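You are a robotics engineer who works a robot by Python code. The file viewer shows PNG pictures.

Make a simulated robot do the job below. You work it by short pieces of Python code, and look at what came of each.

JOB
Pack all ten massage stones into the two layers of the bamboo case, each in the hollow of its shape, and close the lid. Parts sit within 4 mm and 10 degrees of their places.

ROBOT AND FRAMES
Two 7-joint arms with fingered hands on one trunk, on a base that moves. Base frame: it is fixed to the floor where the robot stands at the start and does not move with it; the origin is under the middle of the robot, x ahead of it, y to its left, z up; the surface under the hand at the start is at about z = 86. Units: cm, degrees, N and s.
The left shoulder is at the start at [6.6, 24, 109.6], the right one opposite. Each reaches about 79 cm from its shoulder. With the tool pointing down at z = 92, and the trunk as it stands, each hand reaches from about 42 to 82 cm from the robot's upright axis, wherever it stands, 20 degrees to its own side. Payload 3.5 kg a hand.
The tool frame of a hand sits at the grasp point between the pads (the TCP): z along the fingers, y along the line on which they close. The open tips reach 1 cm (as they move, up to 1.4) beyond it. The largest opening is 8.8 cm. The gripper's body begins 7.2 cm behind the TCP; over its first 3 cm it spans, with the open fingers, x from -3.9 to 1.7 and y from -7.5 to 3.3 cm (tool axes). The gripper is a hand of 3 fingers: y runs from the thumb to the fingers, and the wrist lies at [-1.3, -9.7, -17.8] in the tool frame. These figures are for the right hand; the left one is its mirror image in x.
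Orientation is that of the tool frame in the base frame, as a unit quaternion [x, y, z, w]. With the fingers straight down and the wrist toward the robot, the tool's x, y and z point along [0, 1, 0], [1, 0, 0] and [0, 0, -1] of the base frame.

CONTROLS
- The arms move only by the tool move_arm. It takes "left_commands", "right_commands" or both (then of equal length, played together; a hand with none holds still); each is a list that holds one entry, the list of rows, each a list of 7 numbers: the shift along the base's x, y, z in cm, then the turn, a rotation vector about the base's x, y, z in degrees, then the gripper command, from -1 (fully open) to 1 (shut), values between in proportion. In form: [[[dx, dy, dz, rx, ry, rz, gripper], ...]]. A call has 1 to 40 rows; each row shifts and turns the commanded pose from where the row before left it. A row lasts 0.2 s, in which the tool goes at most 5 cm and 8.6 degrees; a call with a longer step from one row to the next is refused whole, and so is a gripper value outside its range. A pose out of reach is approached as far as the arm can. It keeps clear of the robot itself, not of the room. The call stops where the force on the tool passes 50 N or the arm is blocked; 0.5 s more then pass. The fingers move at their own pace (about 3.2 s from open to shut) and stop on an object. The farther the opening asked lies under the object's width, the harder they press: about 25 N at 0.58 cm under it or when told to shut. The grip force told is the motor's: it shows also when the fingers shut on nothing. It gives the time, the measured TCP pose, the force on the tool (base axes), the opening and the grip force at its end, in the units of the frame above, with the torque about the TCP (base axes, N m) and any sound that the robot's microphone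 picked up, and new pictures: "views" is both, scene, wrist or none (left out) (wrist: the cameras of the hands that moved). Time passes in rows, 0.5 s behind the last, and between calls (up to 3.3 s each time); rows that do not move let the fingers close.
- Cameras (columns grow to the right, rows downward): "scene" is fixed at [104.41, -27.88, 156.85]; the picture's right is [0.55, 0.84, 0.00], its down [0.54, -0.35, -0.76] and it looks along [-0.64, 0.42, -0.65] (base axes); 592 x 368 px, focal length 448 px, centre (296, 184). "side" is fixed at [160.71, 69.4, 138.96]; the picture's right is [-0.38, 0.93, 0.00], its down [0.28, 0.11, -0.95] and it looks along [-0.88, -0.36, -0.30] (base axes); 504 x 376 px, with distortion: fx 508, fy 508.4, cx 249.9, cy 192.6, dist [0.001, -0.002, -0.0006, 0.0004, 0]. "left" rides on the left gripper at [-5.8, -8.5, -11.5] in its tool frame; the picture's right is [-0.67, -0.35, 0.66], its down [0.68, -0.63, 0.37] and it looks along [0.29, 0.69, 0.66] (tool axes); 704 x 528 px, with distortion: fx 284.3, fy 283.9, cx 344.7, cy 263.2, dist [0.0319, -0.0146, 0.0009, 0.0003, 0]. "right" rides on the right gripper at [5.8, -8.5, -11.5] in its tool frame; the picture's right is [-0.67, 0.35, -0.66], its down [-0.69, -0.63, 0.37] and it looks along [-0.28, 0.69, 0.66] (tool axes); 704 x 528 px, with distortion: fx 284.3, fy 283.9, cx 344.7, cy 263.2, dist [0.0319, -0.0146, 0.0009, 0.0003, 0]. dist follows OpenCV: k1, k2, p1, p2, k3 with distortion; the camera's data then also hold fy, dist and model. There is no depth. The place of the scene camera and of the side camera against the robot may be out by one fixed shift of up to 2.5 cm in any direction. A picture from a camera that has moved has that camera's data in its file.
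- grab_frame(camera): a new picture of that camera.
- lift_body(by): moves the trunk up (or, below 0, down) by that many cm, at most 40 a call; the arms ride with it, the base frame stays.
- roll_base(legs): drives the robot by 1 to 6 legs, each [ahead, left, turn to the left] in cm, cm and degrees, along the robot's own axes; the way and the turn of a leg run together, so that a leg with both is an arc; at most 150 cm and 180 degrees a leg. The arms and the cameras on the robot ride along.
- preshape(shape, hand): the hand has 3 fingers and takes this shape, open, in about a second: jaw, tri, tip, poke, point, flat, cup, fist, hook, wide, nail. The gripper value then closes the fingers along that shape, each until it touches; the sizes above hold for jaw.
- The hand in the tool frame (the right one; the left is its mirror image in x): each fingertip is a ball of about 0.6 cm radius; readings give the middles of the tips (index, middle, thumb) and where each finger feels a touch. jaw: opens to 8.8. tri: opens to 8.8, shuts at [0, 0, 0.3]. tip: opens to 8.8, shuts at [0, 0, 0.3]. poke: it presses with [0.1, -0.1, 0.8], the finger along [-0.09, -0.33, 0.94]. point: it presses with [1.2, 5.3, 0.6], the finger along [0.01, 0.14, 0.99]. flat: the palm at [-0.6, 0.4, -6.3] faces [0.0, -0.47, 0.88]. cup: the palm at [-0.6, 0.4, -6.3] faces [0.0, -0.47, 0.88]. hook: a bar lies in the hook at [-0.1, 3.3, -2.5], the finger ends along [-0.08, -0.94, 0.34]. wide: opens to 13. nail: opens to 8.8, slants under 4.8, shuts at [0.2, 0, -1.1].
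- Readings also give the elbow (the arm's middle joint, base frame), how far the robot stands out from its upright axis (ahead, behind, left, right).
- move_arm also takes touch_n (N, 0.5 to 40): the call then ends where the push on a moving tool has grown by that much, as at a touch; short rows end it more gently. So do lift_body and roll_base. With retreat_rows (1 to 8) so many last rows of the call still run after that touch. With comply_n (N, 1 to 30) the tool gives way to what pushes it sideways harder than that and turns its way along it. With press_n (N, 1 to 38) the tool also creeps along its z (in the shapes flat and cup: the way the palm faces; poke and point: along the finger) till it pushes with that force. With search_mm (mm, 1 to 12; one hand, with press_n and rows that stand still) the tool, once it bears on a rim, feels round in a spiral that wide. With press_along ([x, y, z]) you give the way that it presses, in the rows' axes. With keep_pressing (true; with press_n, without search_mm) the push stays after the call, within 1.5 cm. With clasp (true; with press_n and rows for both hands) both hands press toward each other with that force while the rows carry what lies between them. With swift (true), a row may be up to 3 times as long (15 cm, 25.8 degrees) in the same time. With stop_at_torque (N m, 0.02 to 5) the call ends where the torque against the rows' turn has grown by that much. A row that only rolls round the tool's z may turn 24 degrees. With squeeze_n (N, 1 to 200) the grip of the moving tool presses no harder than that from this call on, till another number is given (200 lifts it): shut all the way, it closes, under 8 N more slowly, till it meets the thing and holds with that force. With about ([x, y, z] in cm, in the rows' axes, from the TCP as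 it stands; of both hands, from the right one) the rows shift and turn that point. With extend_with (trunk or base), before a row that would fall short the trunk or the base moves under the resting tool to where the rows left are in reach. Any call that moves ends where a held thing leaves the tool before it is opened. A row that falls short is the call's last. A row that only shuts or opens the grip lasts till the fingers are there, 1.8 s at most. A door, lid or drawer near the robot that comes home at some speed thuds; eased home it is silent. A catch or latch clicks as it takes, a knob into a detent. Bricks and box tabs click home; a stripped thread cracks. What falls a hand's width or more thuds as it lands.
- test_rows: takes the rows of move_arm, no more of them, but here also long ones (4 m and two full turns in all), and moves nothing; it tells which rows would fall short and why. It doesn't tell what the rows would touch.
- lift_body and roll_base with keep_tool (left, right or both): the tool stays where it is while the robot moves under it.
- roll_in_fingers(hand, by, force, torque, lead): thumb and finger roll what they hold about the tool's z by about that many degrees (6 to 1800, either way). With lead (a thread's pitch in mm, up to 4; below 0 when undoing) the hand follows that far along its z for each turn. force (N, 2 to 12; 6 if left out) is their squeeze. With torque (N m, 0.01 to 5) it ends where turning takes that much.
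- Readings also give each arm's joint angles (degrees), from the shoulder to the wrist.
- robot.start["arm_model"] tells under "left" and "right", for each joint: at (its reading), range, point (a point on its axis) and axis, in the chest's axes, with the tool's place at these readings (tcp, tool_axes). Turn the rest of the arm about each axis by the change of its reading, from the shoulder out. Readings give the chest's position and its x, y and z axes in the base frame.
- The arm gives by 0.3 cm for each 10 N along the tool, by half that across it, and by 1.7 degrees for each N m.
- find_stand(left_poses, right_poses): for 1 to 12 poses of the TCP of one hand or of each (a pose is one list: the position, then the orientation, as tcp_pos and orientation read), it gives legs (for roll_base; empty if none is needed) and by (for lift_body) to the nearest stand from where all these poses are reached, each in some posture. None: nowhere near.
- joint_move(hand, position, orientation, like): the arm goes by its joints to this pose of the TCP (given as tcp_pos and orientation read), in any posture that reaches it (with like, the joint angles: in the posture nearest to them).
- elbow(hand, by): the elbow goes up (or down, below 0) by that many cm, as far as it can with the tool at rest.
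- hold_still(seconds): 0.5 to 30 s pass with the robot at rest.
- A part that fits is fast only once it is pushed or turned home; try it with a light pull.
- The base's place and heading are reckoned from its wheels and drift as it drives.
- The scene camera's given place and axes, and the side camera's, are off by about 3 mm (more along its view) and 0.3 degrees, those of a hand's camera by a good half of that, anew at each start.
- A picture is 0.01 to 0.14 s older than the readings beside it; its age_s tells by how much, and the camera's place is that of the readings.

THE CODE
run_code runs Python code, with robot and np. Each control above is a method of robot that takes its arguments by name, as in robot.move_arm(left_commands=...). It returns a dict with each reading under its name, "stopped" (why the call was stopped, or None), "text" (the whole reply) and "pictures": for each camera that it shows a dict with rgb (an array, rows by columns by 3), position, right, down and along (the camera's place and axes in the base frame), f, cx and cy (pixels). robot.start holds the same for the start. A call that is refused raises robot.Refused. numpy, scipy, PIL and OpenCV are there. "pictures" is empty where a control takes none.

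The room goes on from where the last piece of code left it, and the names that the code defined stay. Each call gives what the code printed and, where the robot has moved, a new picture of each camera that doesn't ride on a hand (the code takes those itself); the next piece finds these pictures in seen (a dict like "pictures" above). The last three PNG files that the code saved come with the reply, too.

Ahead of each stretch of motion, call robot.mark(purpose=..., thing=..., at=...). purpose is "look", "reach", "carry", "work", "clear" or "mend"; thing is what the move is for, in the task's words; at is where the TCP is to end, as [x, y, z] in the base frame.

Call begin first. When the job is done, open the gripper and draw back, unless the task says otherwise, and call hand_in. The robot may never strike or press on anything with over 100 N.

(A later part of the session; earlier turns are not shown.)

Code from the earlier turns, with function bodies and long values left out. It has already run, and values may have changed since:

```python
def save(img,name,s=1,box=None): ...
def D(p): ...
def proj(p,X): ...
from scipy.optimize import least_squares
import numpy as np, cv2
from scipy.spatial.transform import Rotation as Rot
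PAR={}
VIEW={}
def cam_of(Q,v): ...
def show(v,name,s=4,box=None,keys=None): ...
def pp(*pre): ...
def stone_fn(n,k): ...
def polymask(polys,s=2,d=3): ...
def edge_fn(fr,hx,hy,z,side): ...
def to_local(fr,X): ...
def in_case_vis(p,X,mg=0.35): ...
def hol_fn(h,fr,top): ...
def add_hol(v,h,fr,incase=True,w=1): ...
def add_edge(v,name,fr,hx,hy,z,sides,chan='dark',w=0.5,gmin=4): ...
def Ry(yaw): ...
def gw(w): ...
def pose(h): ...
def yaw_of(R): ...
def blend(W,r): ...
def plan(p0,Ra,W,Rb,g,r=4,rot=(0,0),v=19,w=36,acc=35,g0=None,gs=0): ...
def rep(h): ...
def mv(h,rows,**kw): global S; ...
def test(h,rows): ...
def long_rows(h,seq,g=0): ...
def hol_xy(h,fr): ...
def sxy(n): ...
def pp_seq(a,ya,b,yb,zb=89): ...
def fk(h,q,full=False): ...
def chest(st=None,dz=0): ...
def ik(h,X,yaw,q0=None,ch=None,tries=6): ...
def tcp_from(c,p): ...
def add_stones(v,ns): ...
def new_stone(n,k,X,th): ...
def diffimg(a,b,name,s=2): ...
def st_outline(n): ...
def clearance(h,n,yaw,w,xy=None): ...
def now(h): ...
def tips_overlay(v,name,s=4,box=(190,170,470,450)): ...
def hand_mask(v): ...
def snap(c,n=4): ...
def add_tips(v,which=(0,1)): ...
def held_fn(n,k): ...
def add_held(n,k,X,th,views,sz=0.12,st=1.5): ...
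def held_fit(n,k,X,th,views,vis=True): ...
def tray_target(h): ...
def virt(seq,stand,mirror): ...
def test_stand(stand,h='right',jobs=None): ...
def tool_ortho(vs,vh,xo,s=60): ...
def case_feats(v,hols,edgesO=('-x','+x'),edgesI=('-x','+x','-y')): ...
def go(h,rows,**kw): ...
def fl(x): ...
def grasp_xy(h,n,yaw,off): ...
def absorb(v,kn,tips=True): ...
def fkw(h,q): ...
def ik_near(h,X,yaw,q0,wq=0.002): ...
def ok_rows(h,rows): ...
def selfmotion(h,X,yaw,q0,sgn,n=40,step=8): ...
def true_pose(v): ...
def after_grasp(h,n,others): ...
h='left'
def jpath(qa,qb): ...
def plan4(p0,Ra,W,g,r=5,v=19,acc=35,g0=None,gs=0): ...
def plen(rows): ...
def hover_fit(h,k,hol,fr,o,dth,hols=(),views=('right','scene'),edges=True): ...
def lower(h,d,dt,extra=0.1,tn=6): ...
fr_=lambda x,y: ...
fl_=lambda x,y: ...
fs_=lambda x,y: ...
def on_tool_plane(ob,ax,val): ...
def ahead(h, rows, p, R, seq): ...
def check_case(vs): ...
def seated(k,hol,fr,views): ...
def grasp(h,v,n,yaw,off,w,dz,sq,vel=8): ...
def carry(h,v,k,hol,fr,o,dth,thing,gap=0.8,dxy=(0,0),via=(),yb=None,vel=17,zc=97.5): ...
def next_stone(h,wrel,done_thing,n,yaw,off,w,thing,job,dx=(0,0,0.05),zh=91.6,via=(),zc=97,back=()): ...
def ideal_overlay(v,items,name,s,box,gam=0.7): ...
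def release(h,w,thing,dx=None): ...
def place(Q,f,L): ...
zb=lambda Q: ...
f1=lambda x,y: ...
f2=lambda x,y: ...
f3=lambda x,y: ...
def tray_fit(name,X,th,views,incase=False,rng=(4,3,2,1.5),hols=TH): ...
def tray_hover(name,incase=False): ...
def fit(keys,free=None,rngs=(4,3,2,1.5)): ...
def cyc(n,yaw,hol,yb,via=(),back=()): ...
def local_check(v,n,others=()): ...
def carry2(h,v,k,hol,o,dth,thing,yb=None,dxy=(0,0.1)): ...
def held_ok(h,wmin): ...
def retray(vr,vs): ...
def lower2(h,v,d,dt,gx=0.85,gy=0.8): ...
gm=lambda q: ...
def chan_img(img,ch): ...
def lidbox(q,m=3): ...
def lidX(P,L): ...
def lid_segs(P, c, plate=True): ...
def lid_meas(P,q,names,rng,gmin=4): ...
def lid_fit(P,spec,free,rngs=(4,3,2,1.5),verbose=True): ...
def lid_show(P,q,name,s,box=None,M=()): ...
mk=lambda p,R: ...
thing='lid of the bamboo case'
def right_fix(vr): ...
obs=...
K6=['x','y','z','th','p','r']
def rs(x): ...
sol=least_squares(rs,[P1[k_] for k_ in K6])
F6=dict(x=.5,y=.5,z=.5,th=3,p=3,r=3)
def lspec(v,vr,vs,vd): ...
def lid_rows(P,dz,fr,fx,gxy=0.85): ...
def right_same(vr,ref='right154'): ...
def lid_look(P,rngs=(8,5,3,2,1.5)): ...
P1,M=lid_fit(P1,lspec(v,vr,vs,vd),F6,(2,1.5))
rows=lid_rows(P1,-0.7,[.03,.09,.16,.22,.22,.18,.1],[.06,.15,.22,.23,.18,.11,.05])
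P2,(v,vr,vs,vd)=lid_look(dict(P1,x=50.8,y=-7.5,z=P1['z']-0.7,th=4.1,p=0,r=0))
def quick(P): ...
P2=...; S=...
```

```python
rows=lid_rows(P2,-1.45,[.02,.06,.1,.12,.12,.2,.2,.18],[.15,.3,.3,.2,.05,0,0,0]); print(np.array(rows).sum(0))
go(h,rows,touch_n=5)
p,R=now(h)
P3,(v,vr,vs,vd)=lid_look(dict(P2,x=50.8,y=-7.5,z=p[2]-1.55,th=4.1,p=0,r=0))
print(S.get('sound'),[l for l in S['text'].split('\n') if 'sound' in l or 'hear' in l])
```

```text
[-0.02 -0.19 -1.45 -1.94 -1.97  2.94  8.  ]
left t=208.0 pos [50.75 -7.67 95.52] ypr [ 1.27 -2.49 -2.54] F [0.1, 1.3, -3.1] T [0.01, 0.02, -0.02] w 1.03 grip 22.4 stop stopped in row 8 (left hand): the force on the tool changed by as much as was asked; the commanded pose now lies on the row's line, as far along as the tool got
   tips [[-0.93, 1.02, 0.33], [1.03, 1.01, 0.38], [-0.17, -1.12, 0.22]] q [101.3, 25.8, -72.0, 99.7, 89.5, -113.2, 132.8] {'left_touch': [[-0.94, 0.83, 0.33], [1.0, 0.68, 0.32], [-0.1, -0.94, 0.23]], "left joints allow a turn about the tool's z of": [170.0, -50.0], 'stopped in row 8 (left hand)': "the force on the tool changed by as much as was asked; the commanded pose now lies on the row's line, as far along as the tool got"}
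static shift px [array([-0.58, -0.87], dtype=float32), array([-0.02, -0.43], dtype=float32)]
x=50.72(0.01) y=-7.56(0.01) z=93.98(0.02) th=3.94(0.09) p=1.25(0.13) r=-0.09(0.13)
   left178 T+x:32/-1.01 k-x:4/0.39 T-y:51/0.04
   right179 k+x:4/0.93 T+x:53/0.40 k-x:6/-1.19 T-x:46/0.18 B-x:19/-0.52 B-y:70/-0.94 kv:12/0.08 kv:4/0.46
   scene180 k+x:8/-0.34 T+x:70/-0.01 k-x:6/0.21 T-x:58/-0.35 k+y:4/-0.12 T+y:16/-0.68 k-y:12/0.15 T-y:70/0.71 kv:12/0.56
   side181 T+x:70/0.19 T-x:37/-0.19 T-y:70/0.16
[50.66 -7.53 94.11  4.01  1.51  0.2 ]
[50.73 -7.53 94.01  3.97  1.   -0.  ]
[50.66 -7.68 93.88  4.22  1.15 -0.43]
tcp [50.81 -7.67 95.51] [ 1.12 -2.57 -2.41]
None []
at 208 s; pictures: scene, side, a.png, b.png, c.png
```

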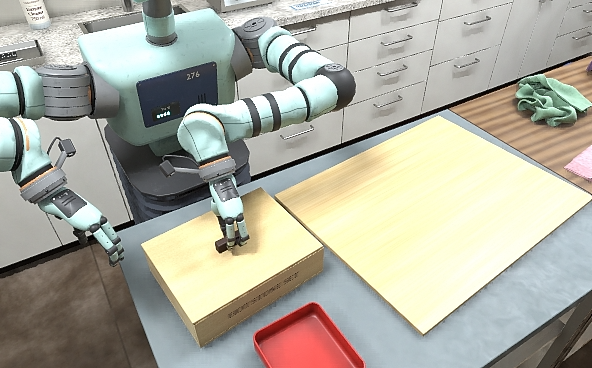

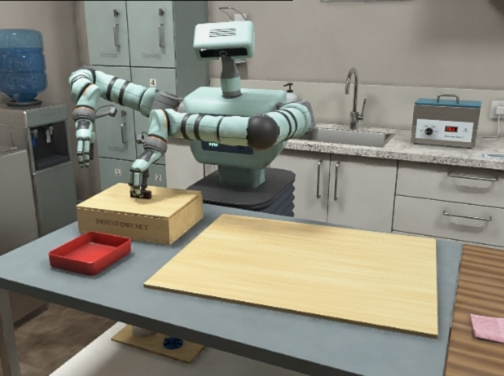

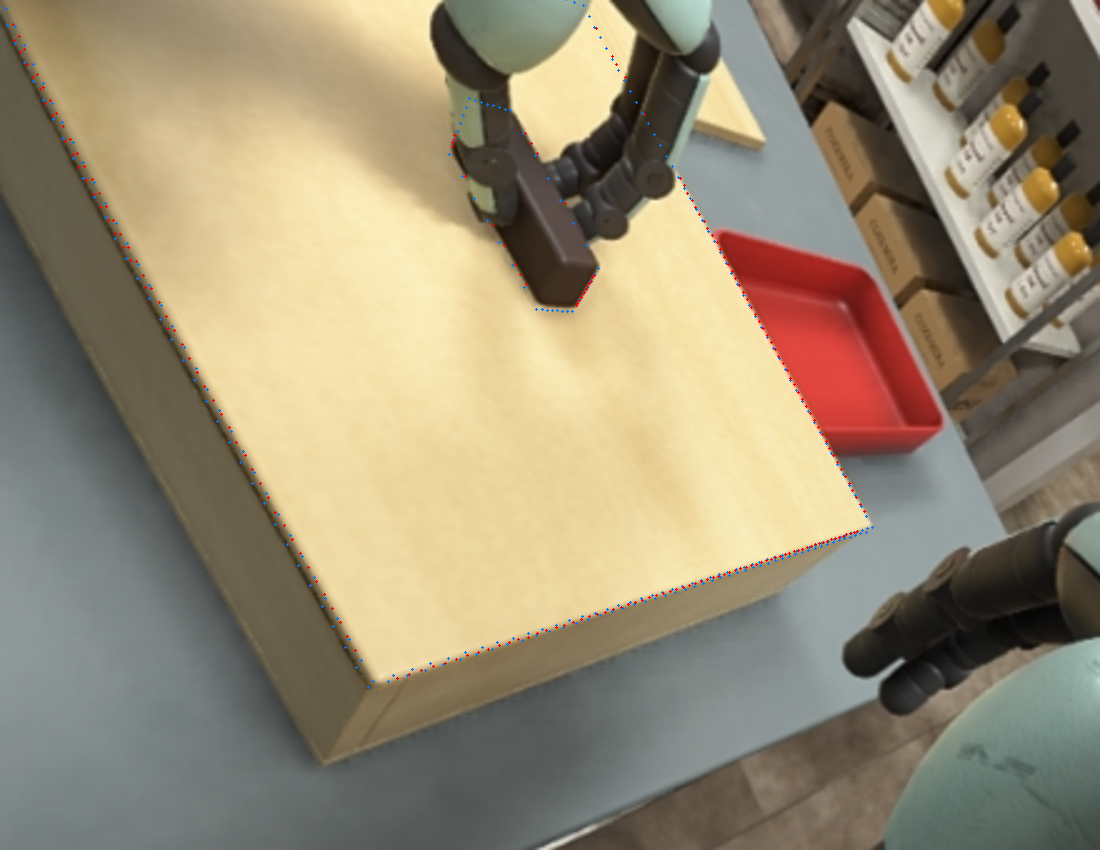

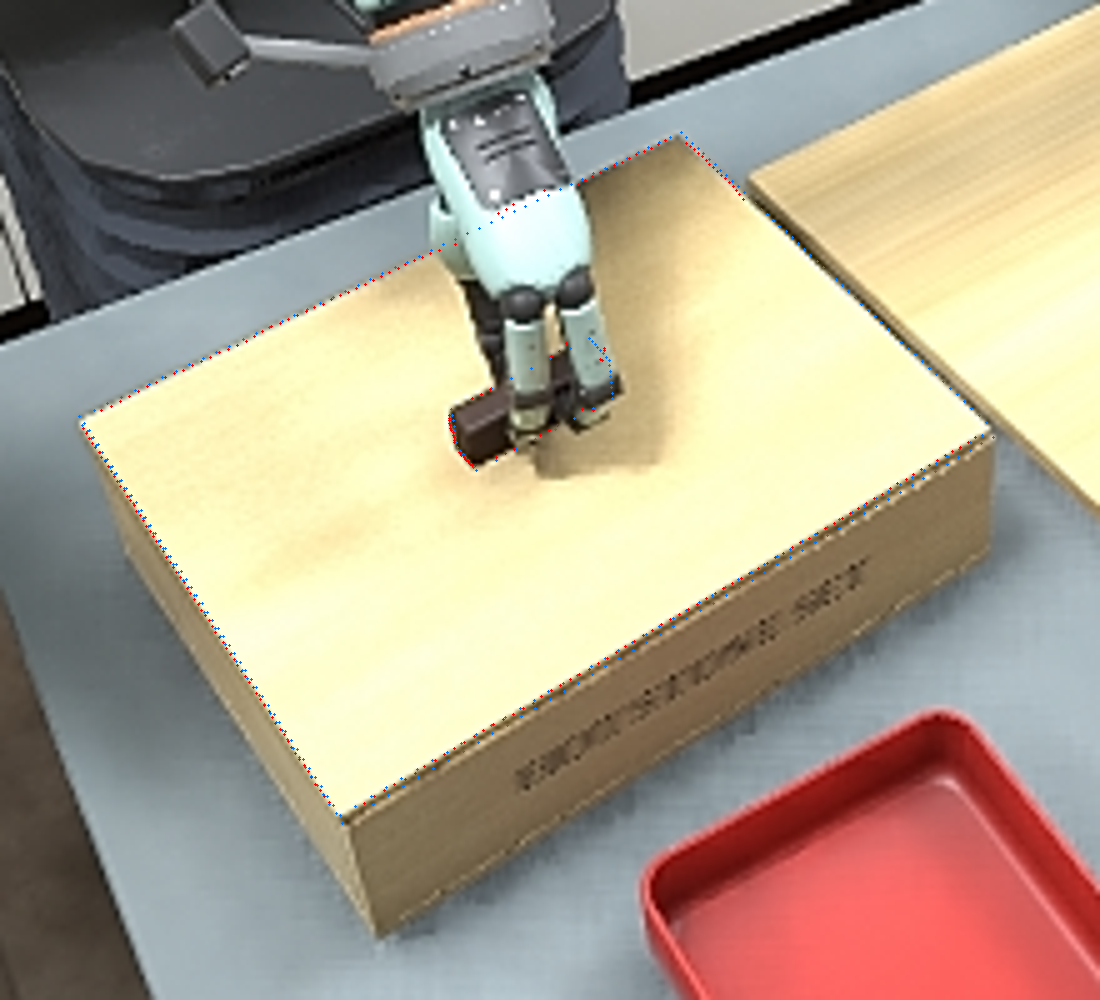

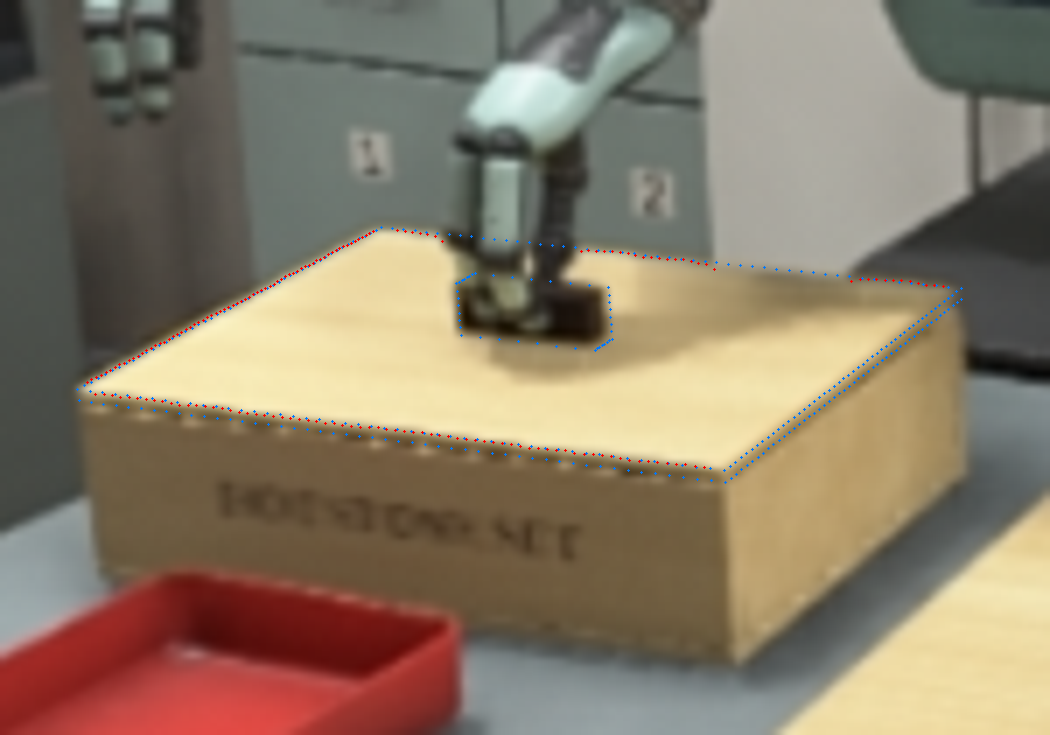

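```python
robot.mark(purpose='work',thing=thing,at=fl([50.88,-7.65,95.15]))
go(h,[[0.07,0.03,-0.08,0,0,0,1],[0,0,-0.14,0,0,0,1],[0,0,-0.16,0,0,0,1],[0,0,-0.16,0,0,0,1],[0,0,-0.12,0,0,0,1],[0,0,0,0,0,0,1],[0,0,0,0,0,0,1]],touch_n=14)
p,R=now(h)
P4,(v,vr,vs,vd)=lid_look(dict(P3,x=50.8,y=-7.5,z=p[2]-1.5,th=4.1,p=0,r=0),(4,3,2))
print([l for l in S['text'].split('\n') if 'sound' in l or 'hear' in l])
```

```text
left t=209.7 pos [50.87 -7.48 95.17] ypr [ 1.28 -2.73 -2.46] F [-0.1, 2.7, 4.6] T [0.02, 0.03, -0.07] w 1.09 grip 21.7 stop None
   tips [[-0.45, 0.91, 0.26], [1.03, 1.01, 0.38], [-0.17, -1.12, 0.22]] q [100.8, 25.7, -72.2, 99.5, 88.6, -112.7, 132.4] {'left_mean force': [0.24, 0.97, 3.07], 'left_touch': [[-0.45, 0.77, 0.29], [0.97, 0.75, 0.26], [-0.14, -0.88, 0.2]], 'right_mean force': [0.24, -0.42, 0.05], "left joints allow a turn about the tool's z of": [170.0, -50.0]}
static shift px [array([ 0.37, -0.1 ], dtype=float32), array([0.12, 0.12], dtype=float32)]
x=50.85(0.01) y=-7.54(0.01) z=93.75(0.02) th=4.18(0.09) p=-0.06(0.11) r=0.06(0.12)
   left182 T+x:32/0.30 k-x:4/-0.74 k-y:10/-0.94 T-y:51/-0.13 kv:12/-0.54
   right183 k+x:5/0.56 T+x:57/-0.31 k-x:8/-0.83 T-x:48/0.20 k-y:12/-0.23 B-y:70/0.05 kv:12/0.88 kv:3/-0.04
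   scene184 k+x:11/-0.16 T+x:70/-0.14 k-x:4/0.23 T-x:55/-0.01 k+y:3/-0.54 T+y:18/-0.62 k-y:12/0.23 T-y:70/0.74 kv:12/0.71
   side185 T+x:70/0.32 T-x:39/-0.08 T-y:70/0.27
[50.84 -7.53 93.8   4.2  -0.02  0.27]
[50.84 -7.59 93.78  4.09  0.08 -0.03]
[50.75 -7.67 93.64  4.23  0.03 -0.45]
tcp [50.86 -7.45 95.38] [ 1.12 -2.7  -2.39]
[]
at 210 s; pictures: scene, side, a.png, b.png, c.png
```

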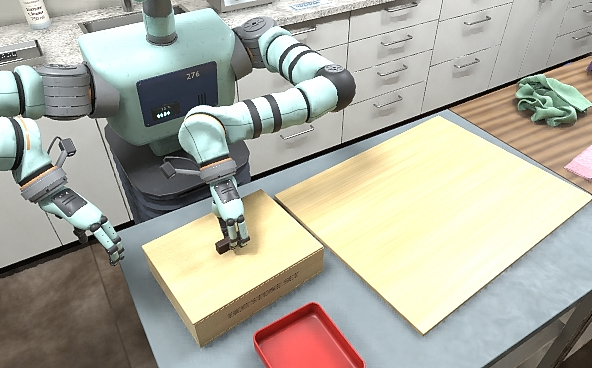

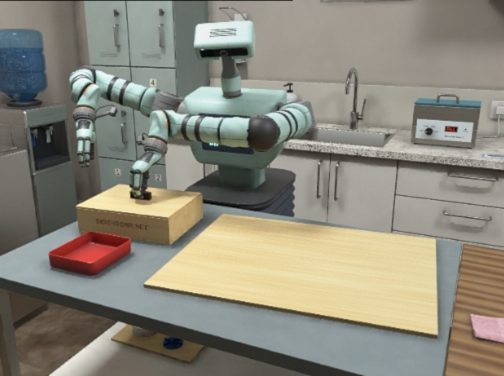

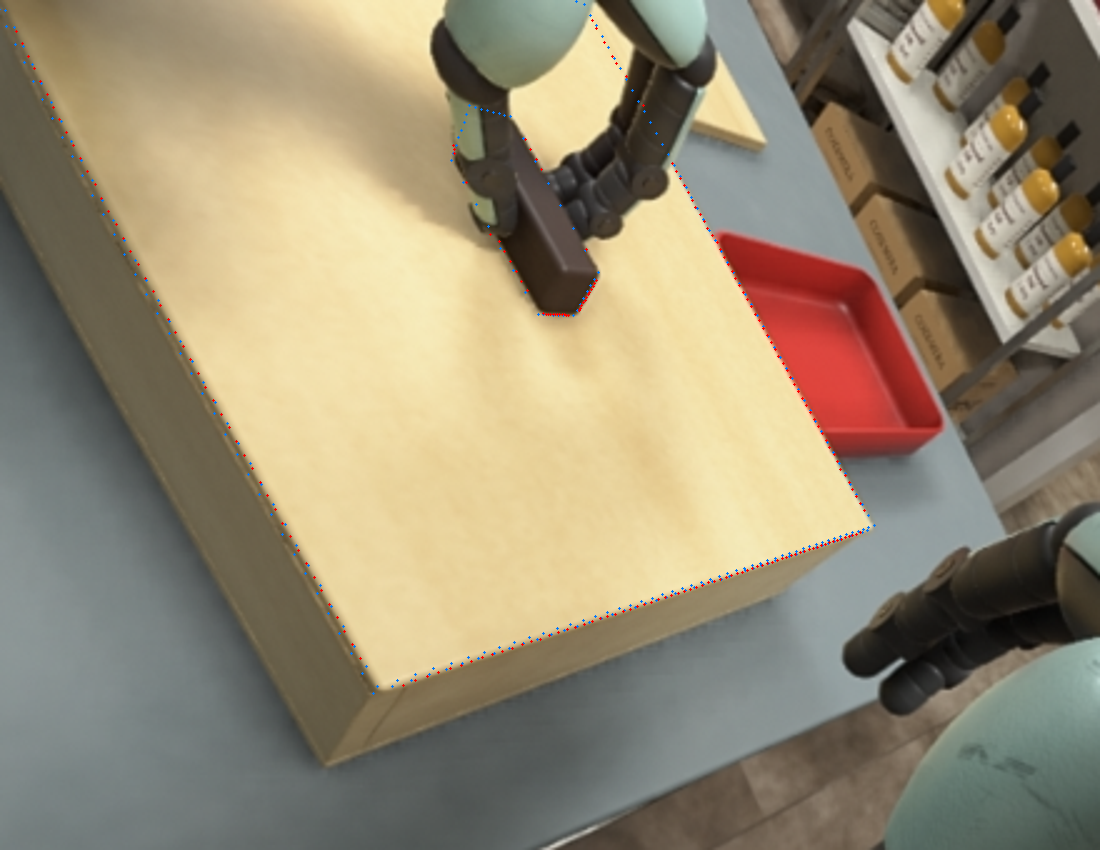

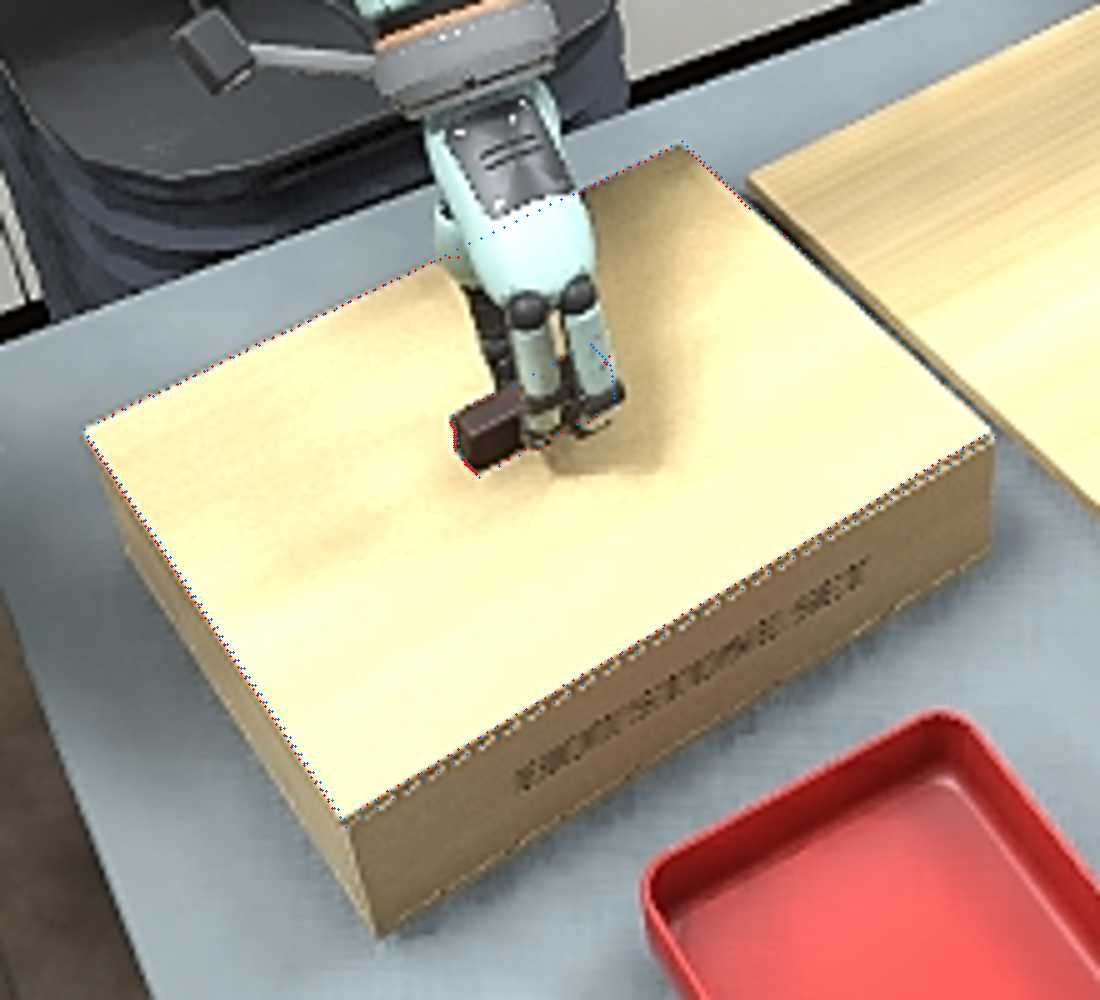

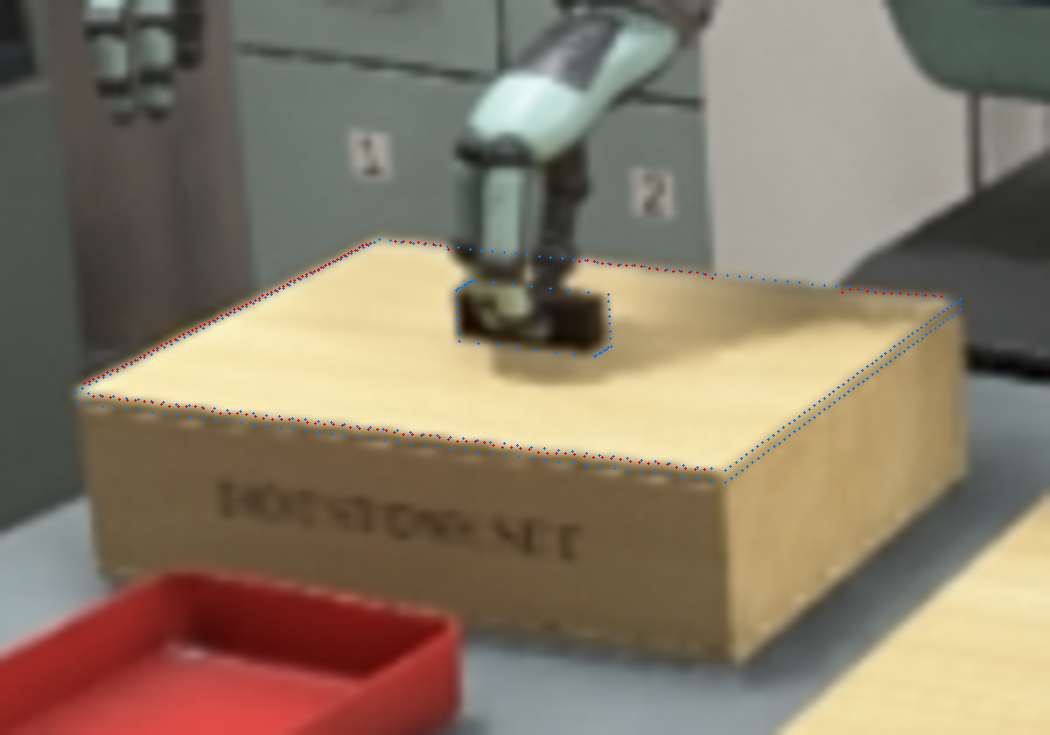

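```python
im=np.asarray(VIEW[vr]['p']['rgb'],float); g=lambda i,lo,hi:np.clip((i-lo)/(hi-lo),0,1)*255
save(g(im,50,200),'a.png',7,(80,190,230,320))
save(g(np.asarray(VIEW[vd]['p']['rgb'],float),50,230),'b.png',8,(70,175,210,250))
save(g(np.asarray(VIEW[vs]['p']['rgb'],float),50,230),'c.png',6,(135,225,335,350))
```

```text
at 210 s; pictures: a.png, b.png, c.png
```

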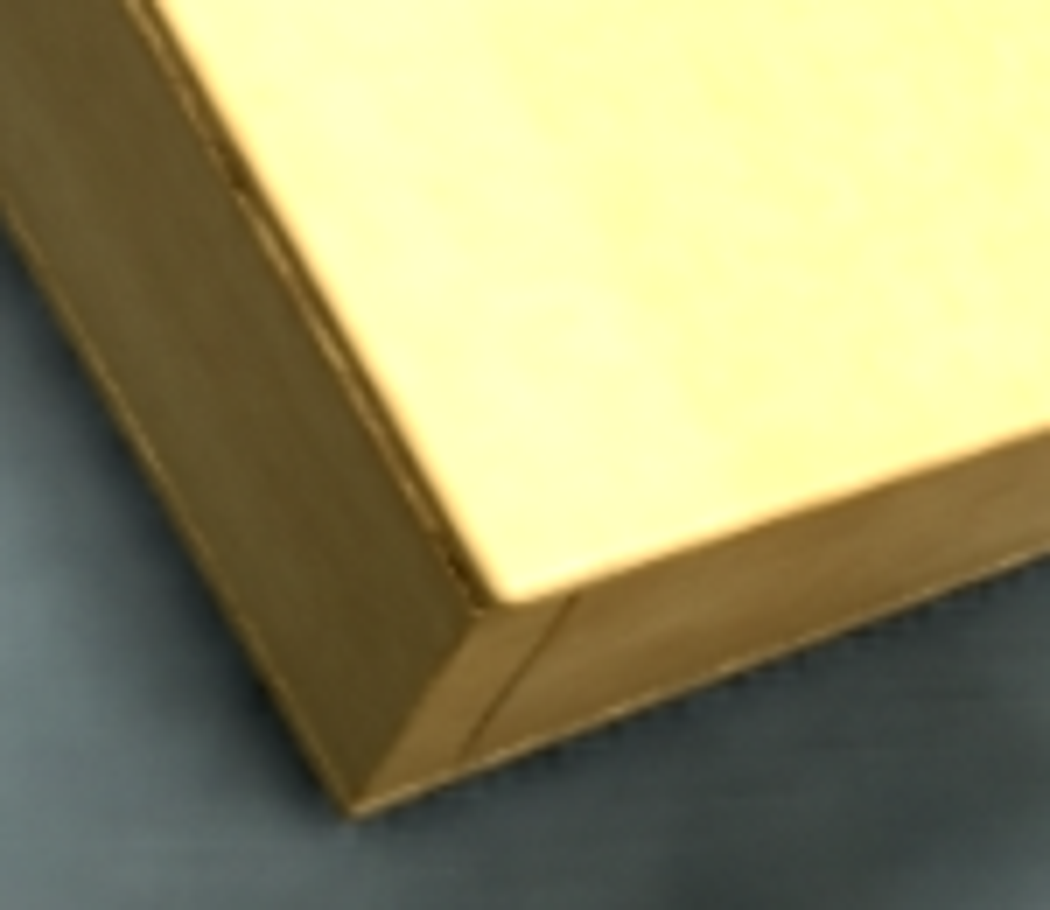

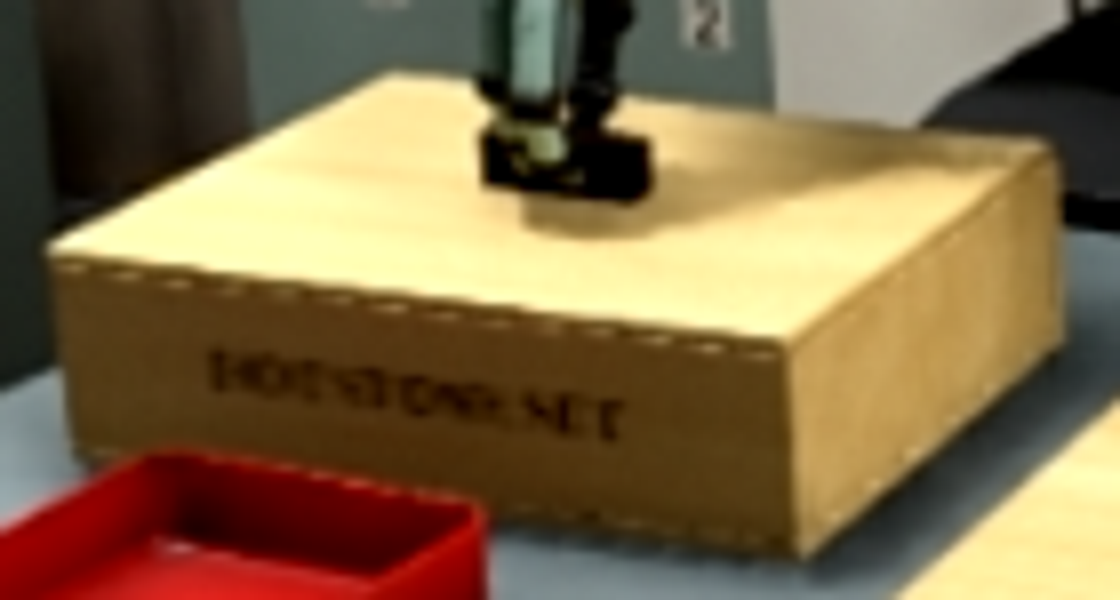

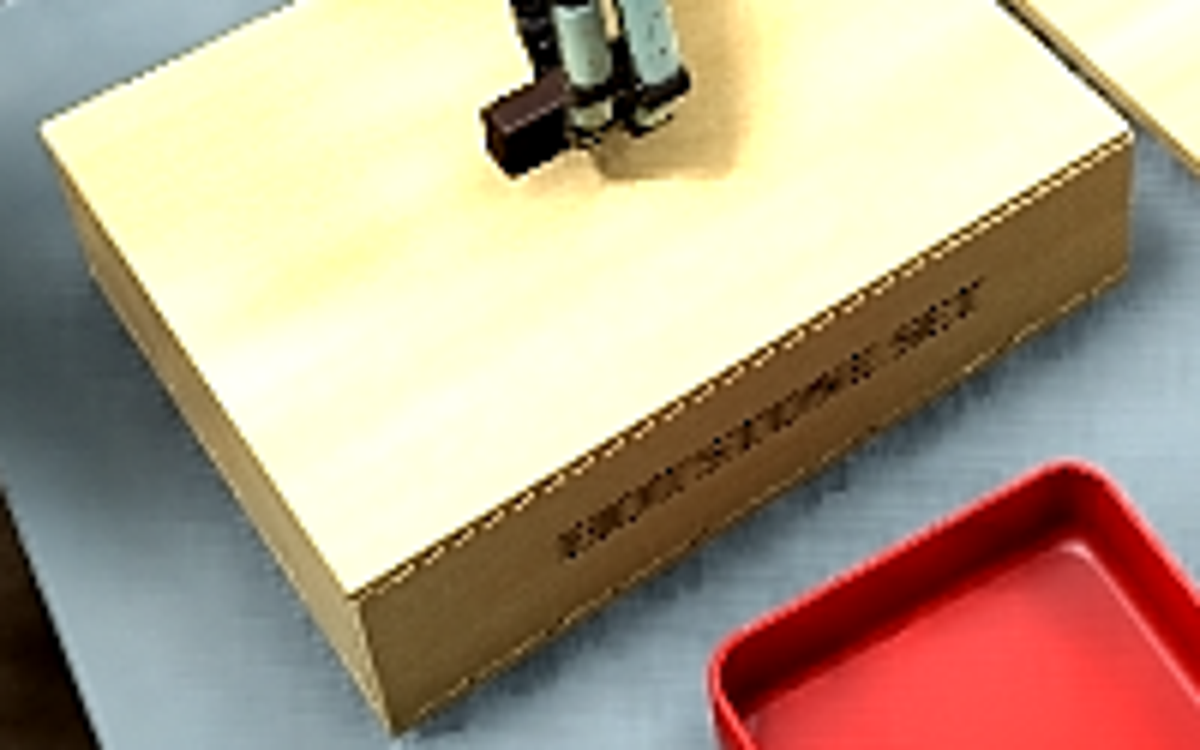

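```python
mv(h,[[0,0,0,0,0,0,1]]*4,press_n=16,press_along=[0,0,-1])
print([l for l in S['text'].split('\n') if not l.startswith(('left_','right_','chest','trunk','robot','stands'))])
P5,(v,vr,vs,vd)=lid_look(P4,(3,2))
```

```text
left t=210.7 pos [50.86 -7.71 95.03] ypr [ 1.44 -2.72 -2.63] F [0.8, 4.2, 13.0] T [0.03, -0.03, -0.02] w 1.1 grip 21.8 stop None
   tips [[-0.45, 0.91, 0.26], [1.03, 1.01, 0.38], [-0.17, -1.12, 0.22]] q [100.6, 25.5, -72.3, 99.4, 88.2, -112.5, 132.4] {'left_mean force': [0.39, 4.43, 9.48], 'left_touch': [[-0.43, 0.7, 0.28], [1.01, 0.66, 0.15], [-0.23, -0.85, 0.25]], 'right_mean force': [-0.22, -0.05, 0.0], "left joints allow a turn about the tool's z of": [170.0, -50.0]}
['time_s: 210.7', "left joints allow a turn about the tool's z of: [170.0, -50.0]"]
static shift px [array([ 1.02, -0.64], dtype=float32), array([0.04, 0.04], dtype=float32)]
x=50.89(0.01) y=-7.61(0.01) z=93.77(0.02) th=4.04(0.09) p=0.22(0.10) r=0.02(0.13)
   left186 T+x:32/-0.18 k-x:4/-0.10 k-y:12/0.85 T-y:51/-0.13 kv:12/1.06
   right187 k+x:5/0.34 T+x:56/-0.07 k-x:9/-0.69 T-x:49/0.01 k-y:12/-0.92 B-y:70/-0.92 kv:12/0.10
   scene188 k+x:11/-0.57 T+x:68/-0.46 k-x:4/0.30 T-x:55/-0.20 T+y:32/-0.69 k-y:12/-0.12 T-y:70/0.29 kv:12/0.39
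   side189 T+x:70/0.15 T-x:39/-0.25 T-y:70/0.06
[50.87 -7.59 93.82  4.04  0.41  0.08]
[50.88 -7.62 93.8   3.99  0.21 -0.45]
[50.74 -7.68 93.64  4.21  0.04 -0.44]
tcp [50.92 -7.61 95.2 ] [ 1.21 -2.86 -2.42]
at 211 s; pictures: scene, side, a.png, b.png, c.png
```

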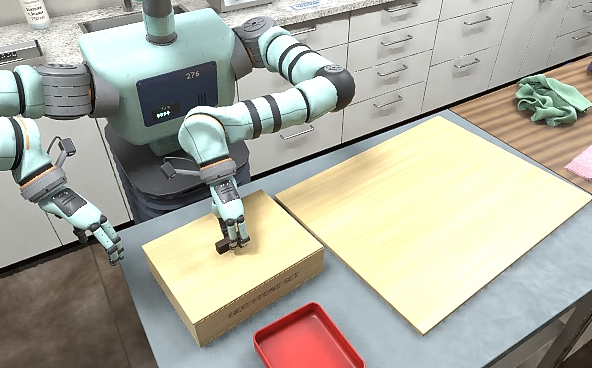

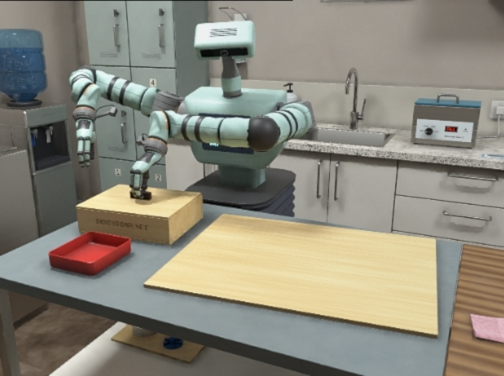

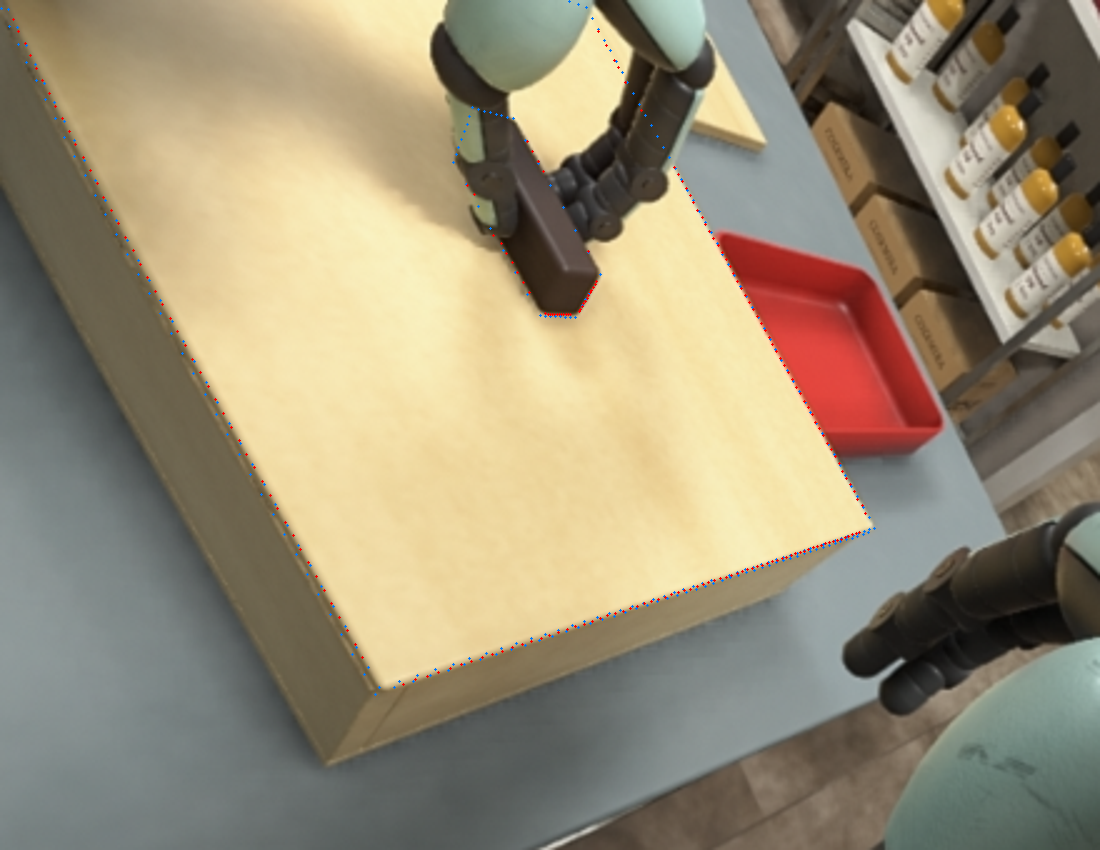

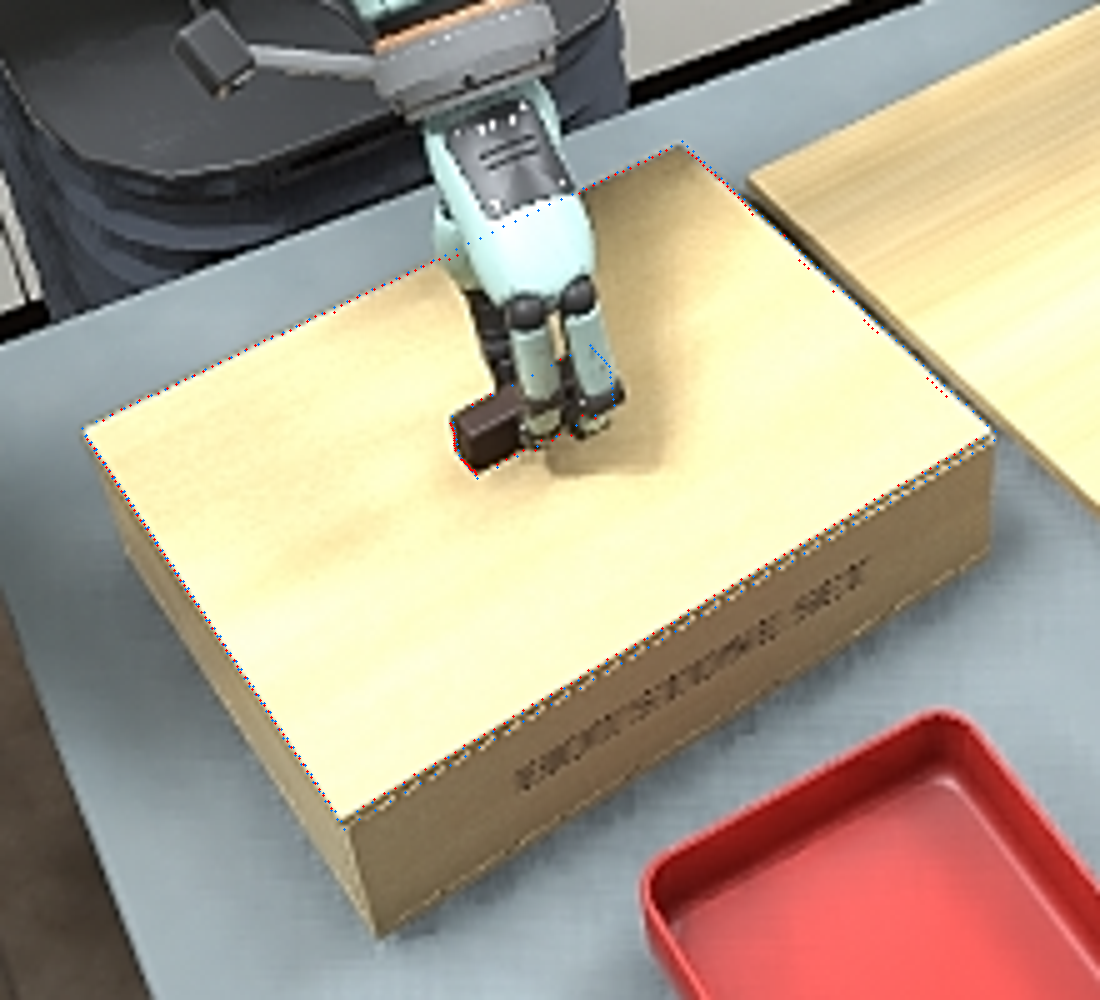

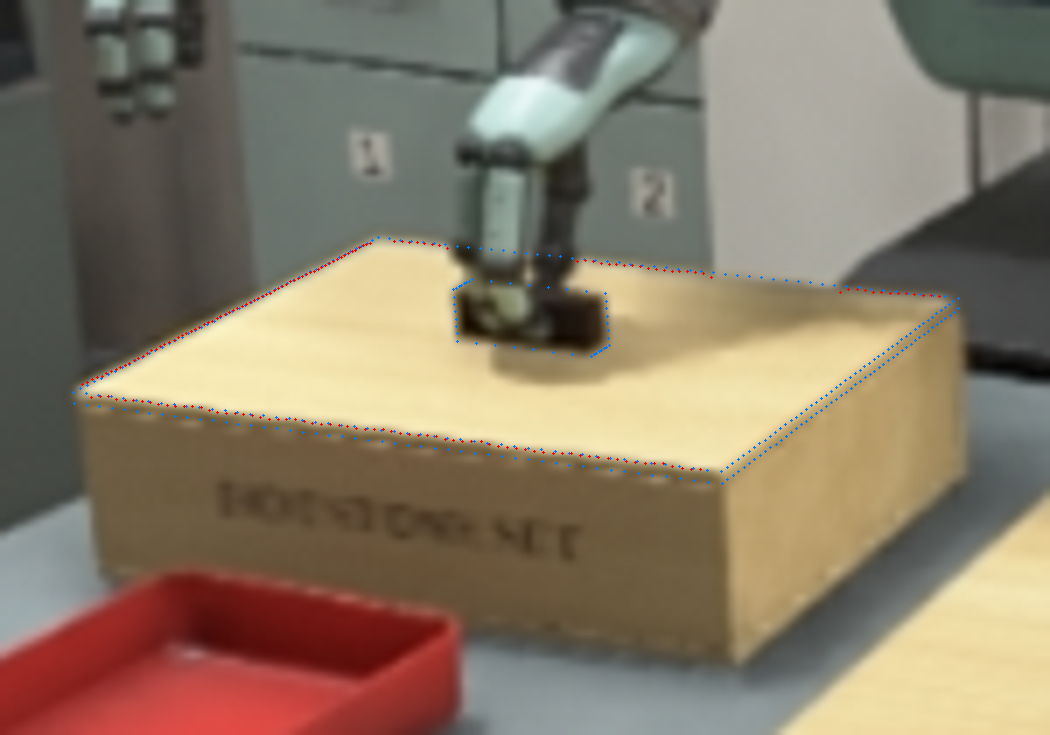

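```python
end=(46,16,106)
mk=lambda p,R:plan4(p,R,[(p[0],p[1],103,yaw_of(R)[0]),(*end,0)],-1,r=[(4,7)],v=16,acc=30)
p,R=now(h); first=[[0,0.08,0.35,0,0,0,1],[0,0,0,0,0,0,gw(3.8)]]
t=ok_rows(h,first+mk(p,R)); print(t); assert t.startswith('every')
robot.mark(purpose='clear',thing=thing,at=fl(end))
mv(h,first); assert S['left_gripper_width']>2.8
go(h,mk(*now(h)))
vr=snap('right'); vs=snap('scene'); vd=snap('side'); v=snap(h); right_same(vr)
P6,M=lid_fit(P5,lspec(0,vr,vs,vd),F6,(3,2,1.5))
save(VIEW[vr]['p']['rgb'],'a.png',2.5,(0,0,440,340)); save(VIEW[vs]['p']['rgb'],'b.png',5,(125,160,345,360)); save(VIEW[vd]['p']['rgb'],'c.png',7,(65,150,215,255))
```

```text
every row is in reach
left t=212.4 pos [50.9  -7.65 94.85] ypr [ 1.35 -2.56 -2.46] F [-0.6, -0.8, 0.5] T [0.02, 0.02, 0.0] w 3.87 grip 0.1 stop None
   tips [[-0.42, 2.54, 0.25], [0.97, 2.52, 0.28], [0.07, -2.48, 0.18]] q [100.5, 25.6, -72.5, 99.7, 88.3, -112.5, 132.6] {'left_touch': [None, None, [-0.26, -2.89, 1.01]], "left joints allow a turn about the tool's z of": [170.0, -50.0]}
left t=215.7 pos [ 46.04  15.81 105.9 ] ypr [ 0.16  0.   -0.32] F [0.2, -0.3, 0.1] T [0.0, -0.03, 0.01] w 8.27 grip 0.0 stop None
   tips [[-0.47, 4.89, 0.14], [1.02, 4.94, 0.26], [0.01, -5.09, 0.08]] q [96.6, 72.8, -53.9, 129.8, 113.2, -113.2, 115.7] {"left joints allow a turn about the tool's z of": [110.0, -90.0]}
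static shift px [array([-0.07, -0.22], dtype=float32), array([ 0.02, -0.11], dtype=float32)]
x=50.82(0.01) y=-7.59(0.02) z=93.78(0.02) th=4.02(0.10) p=0.13(0.12) r=-0.17(0.14)
   right190 k+x:12/0.38 T+x:64/-0.15 k-x:12/-0.71 T-x:48/0.19 k+y:12/0.17 k-y:12/-0.66 B-y:70/-0.63 kv:12/0.21 kv:12/-0.03
   scene191 k+x:12/-0.41 T+x:70/-0.06 k-x:12/0.06 T-x:70/-0.12 k+y:12/-0.36 T+y:42/-1.22 k-y:12/0.09 T-y:70/0.55 kv:12/-0.41 kv:12/0.41
   side192 T+x:70/0.34 T-x:70/-0.24 T-y:70/-0.08
at 216 s; pictures: scene, side, a.png, b.png, c.png
```

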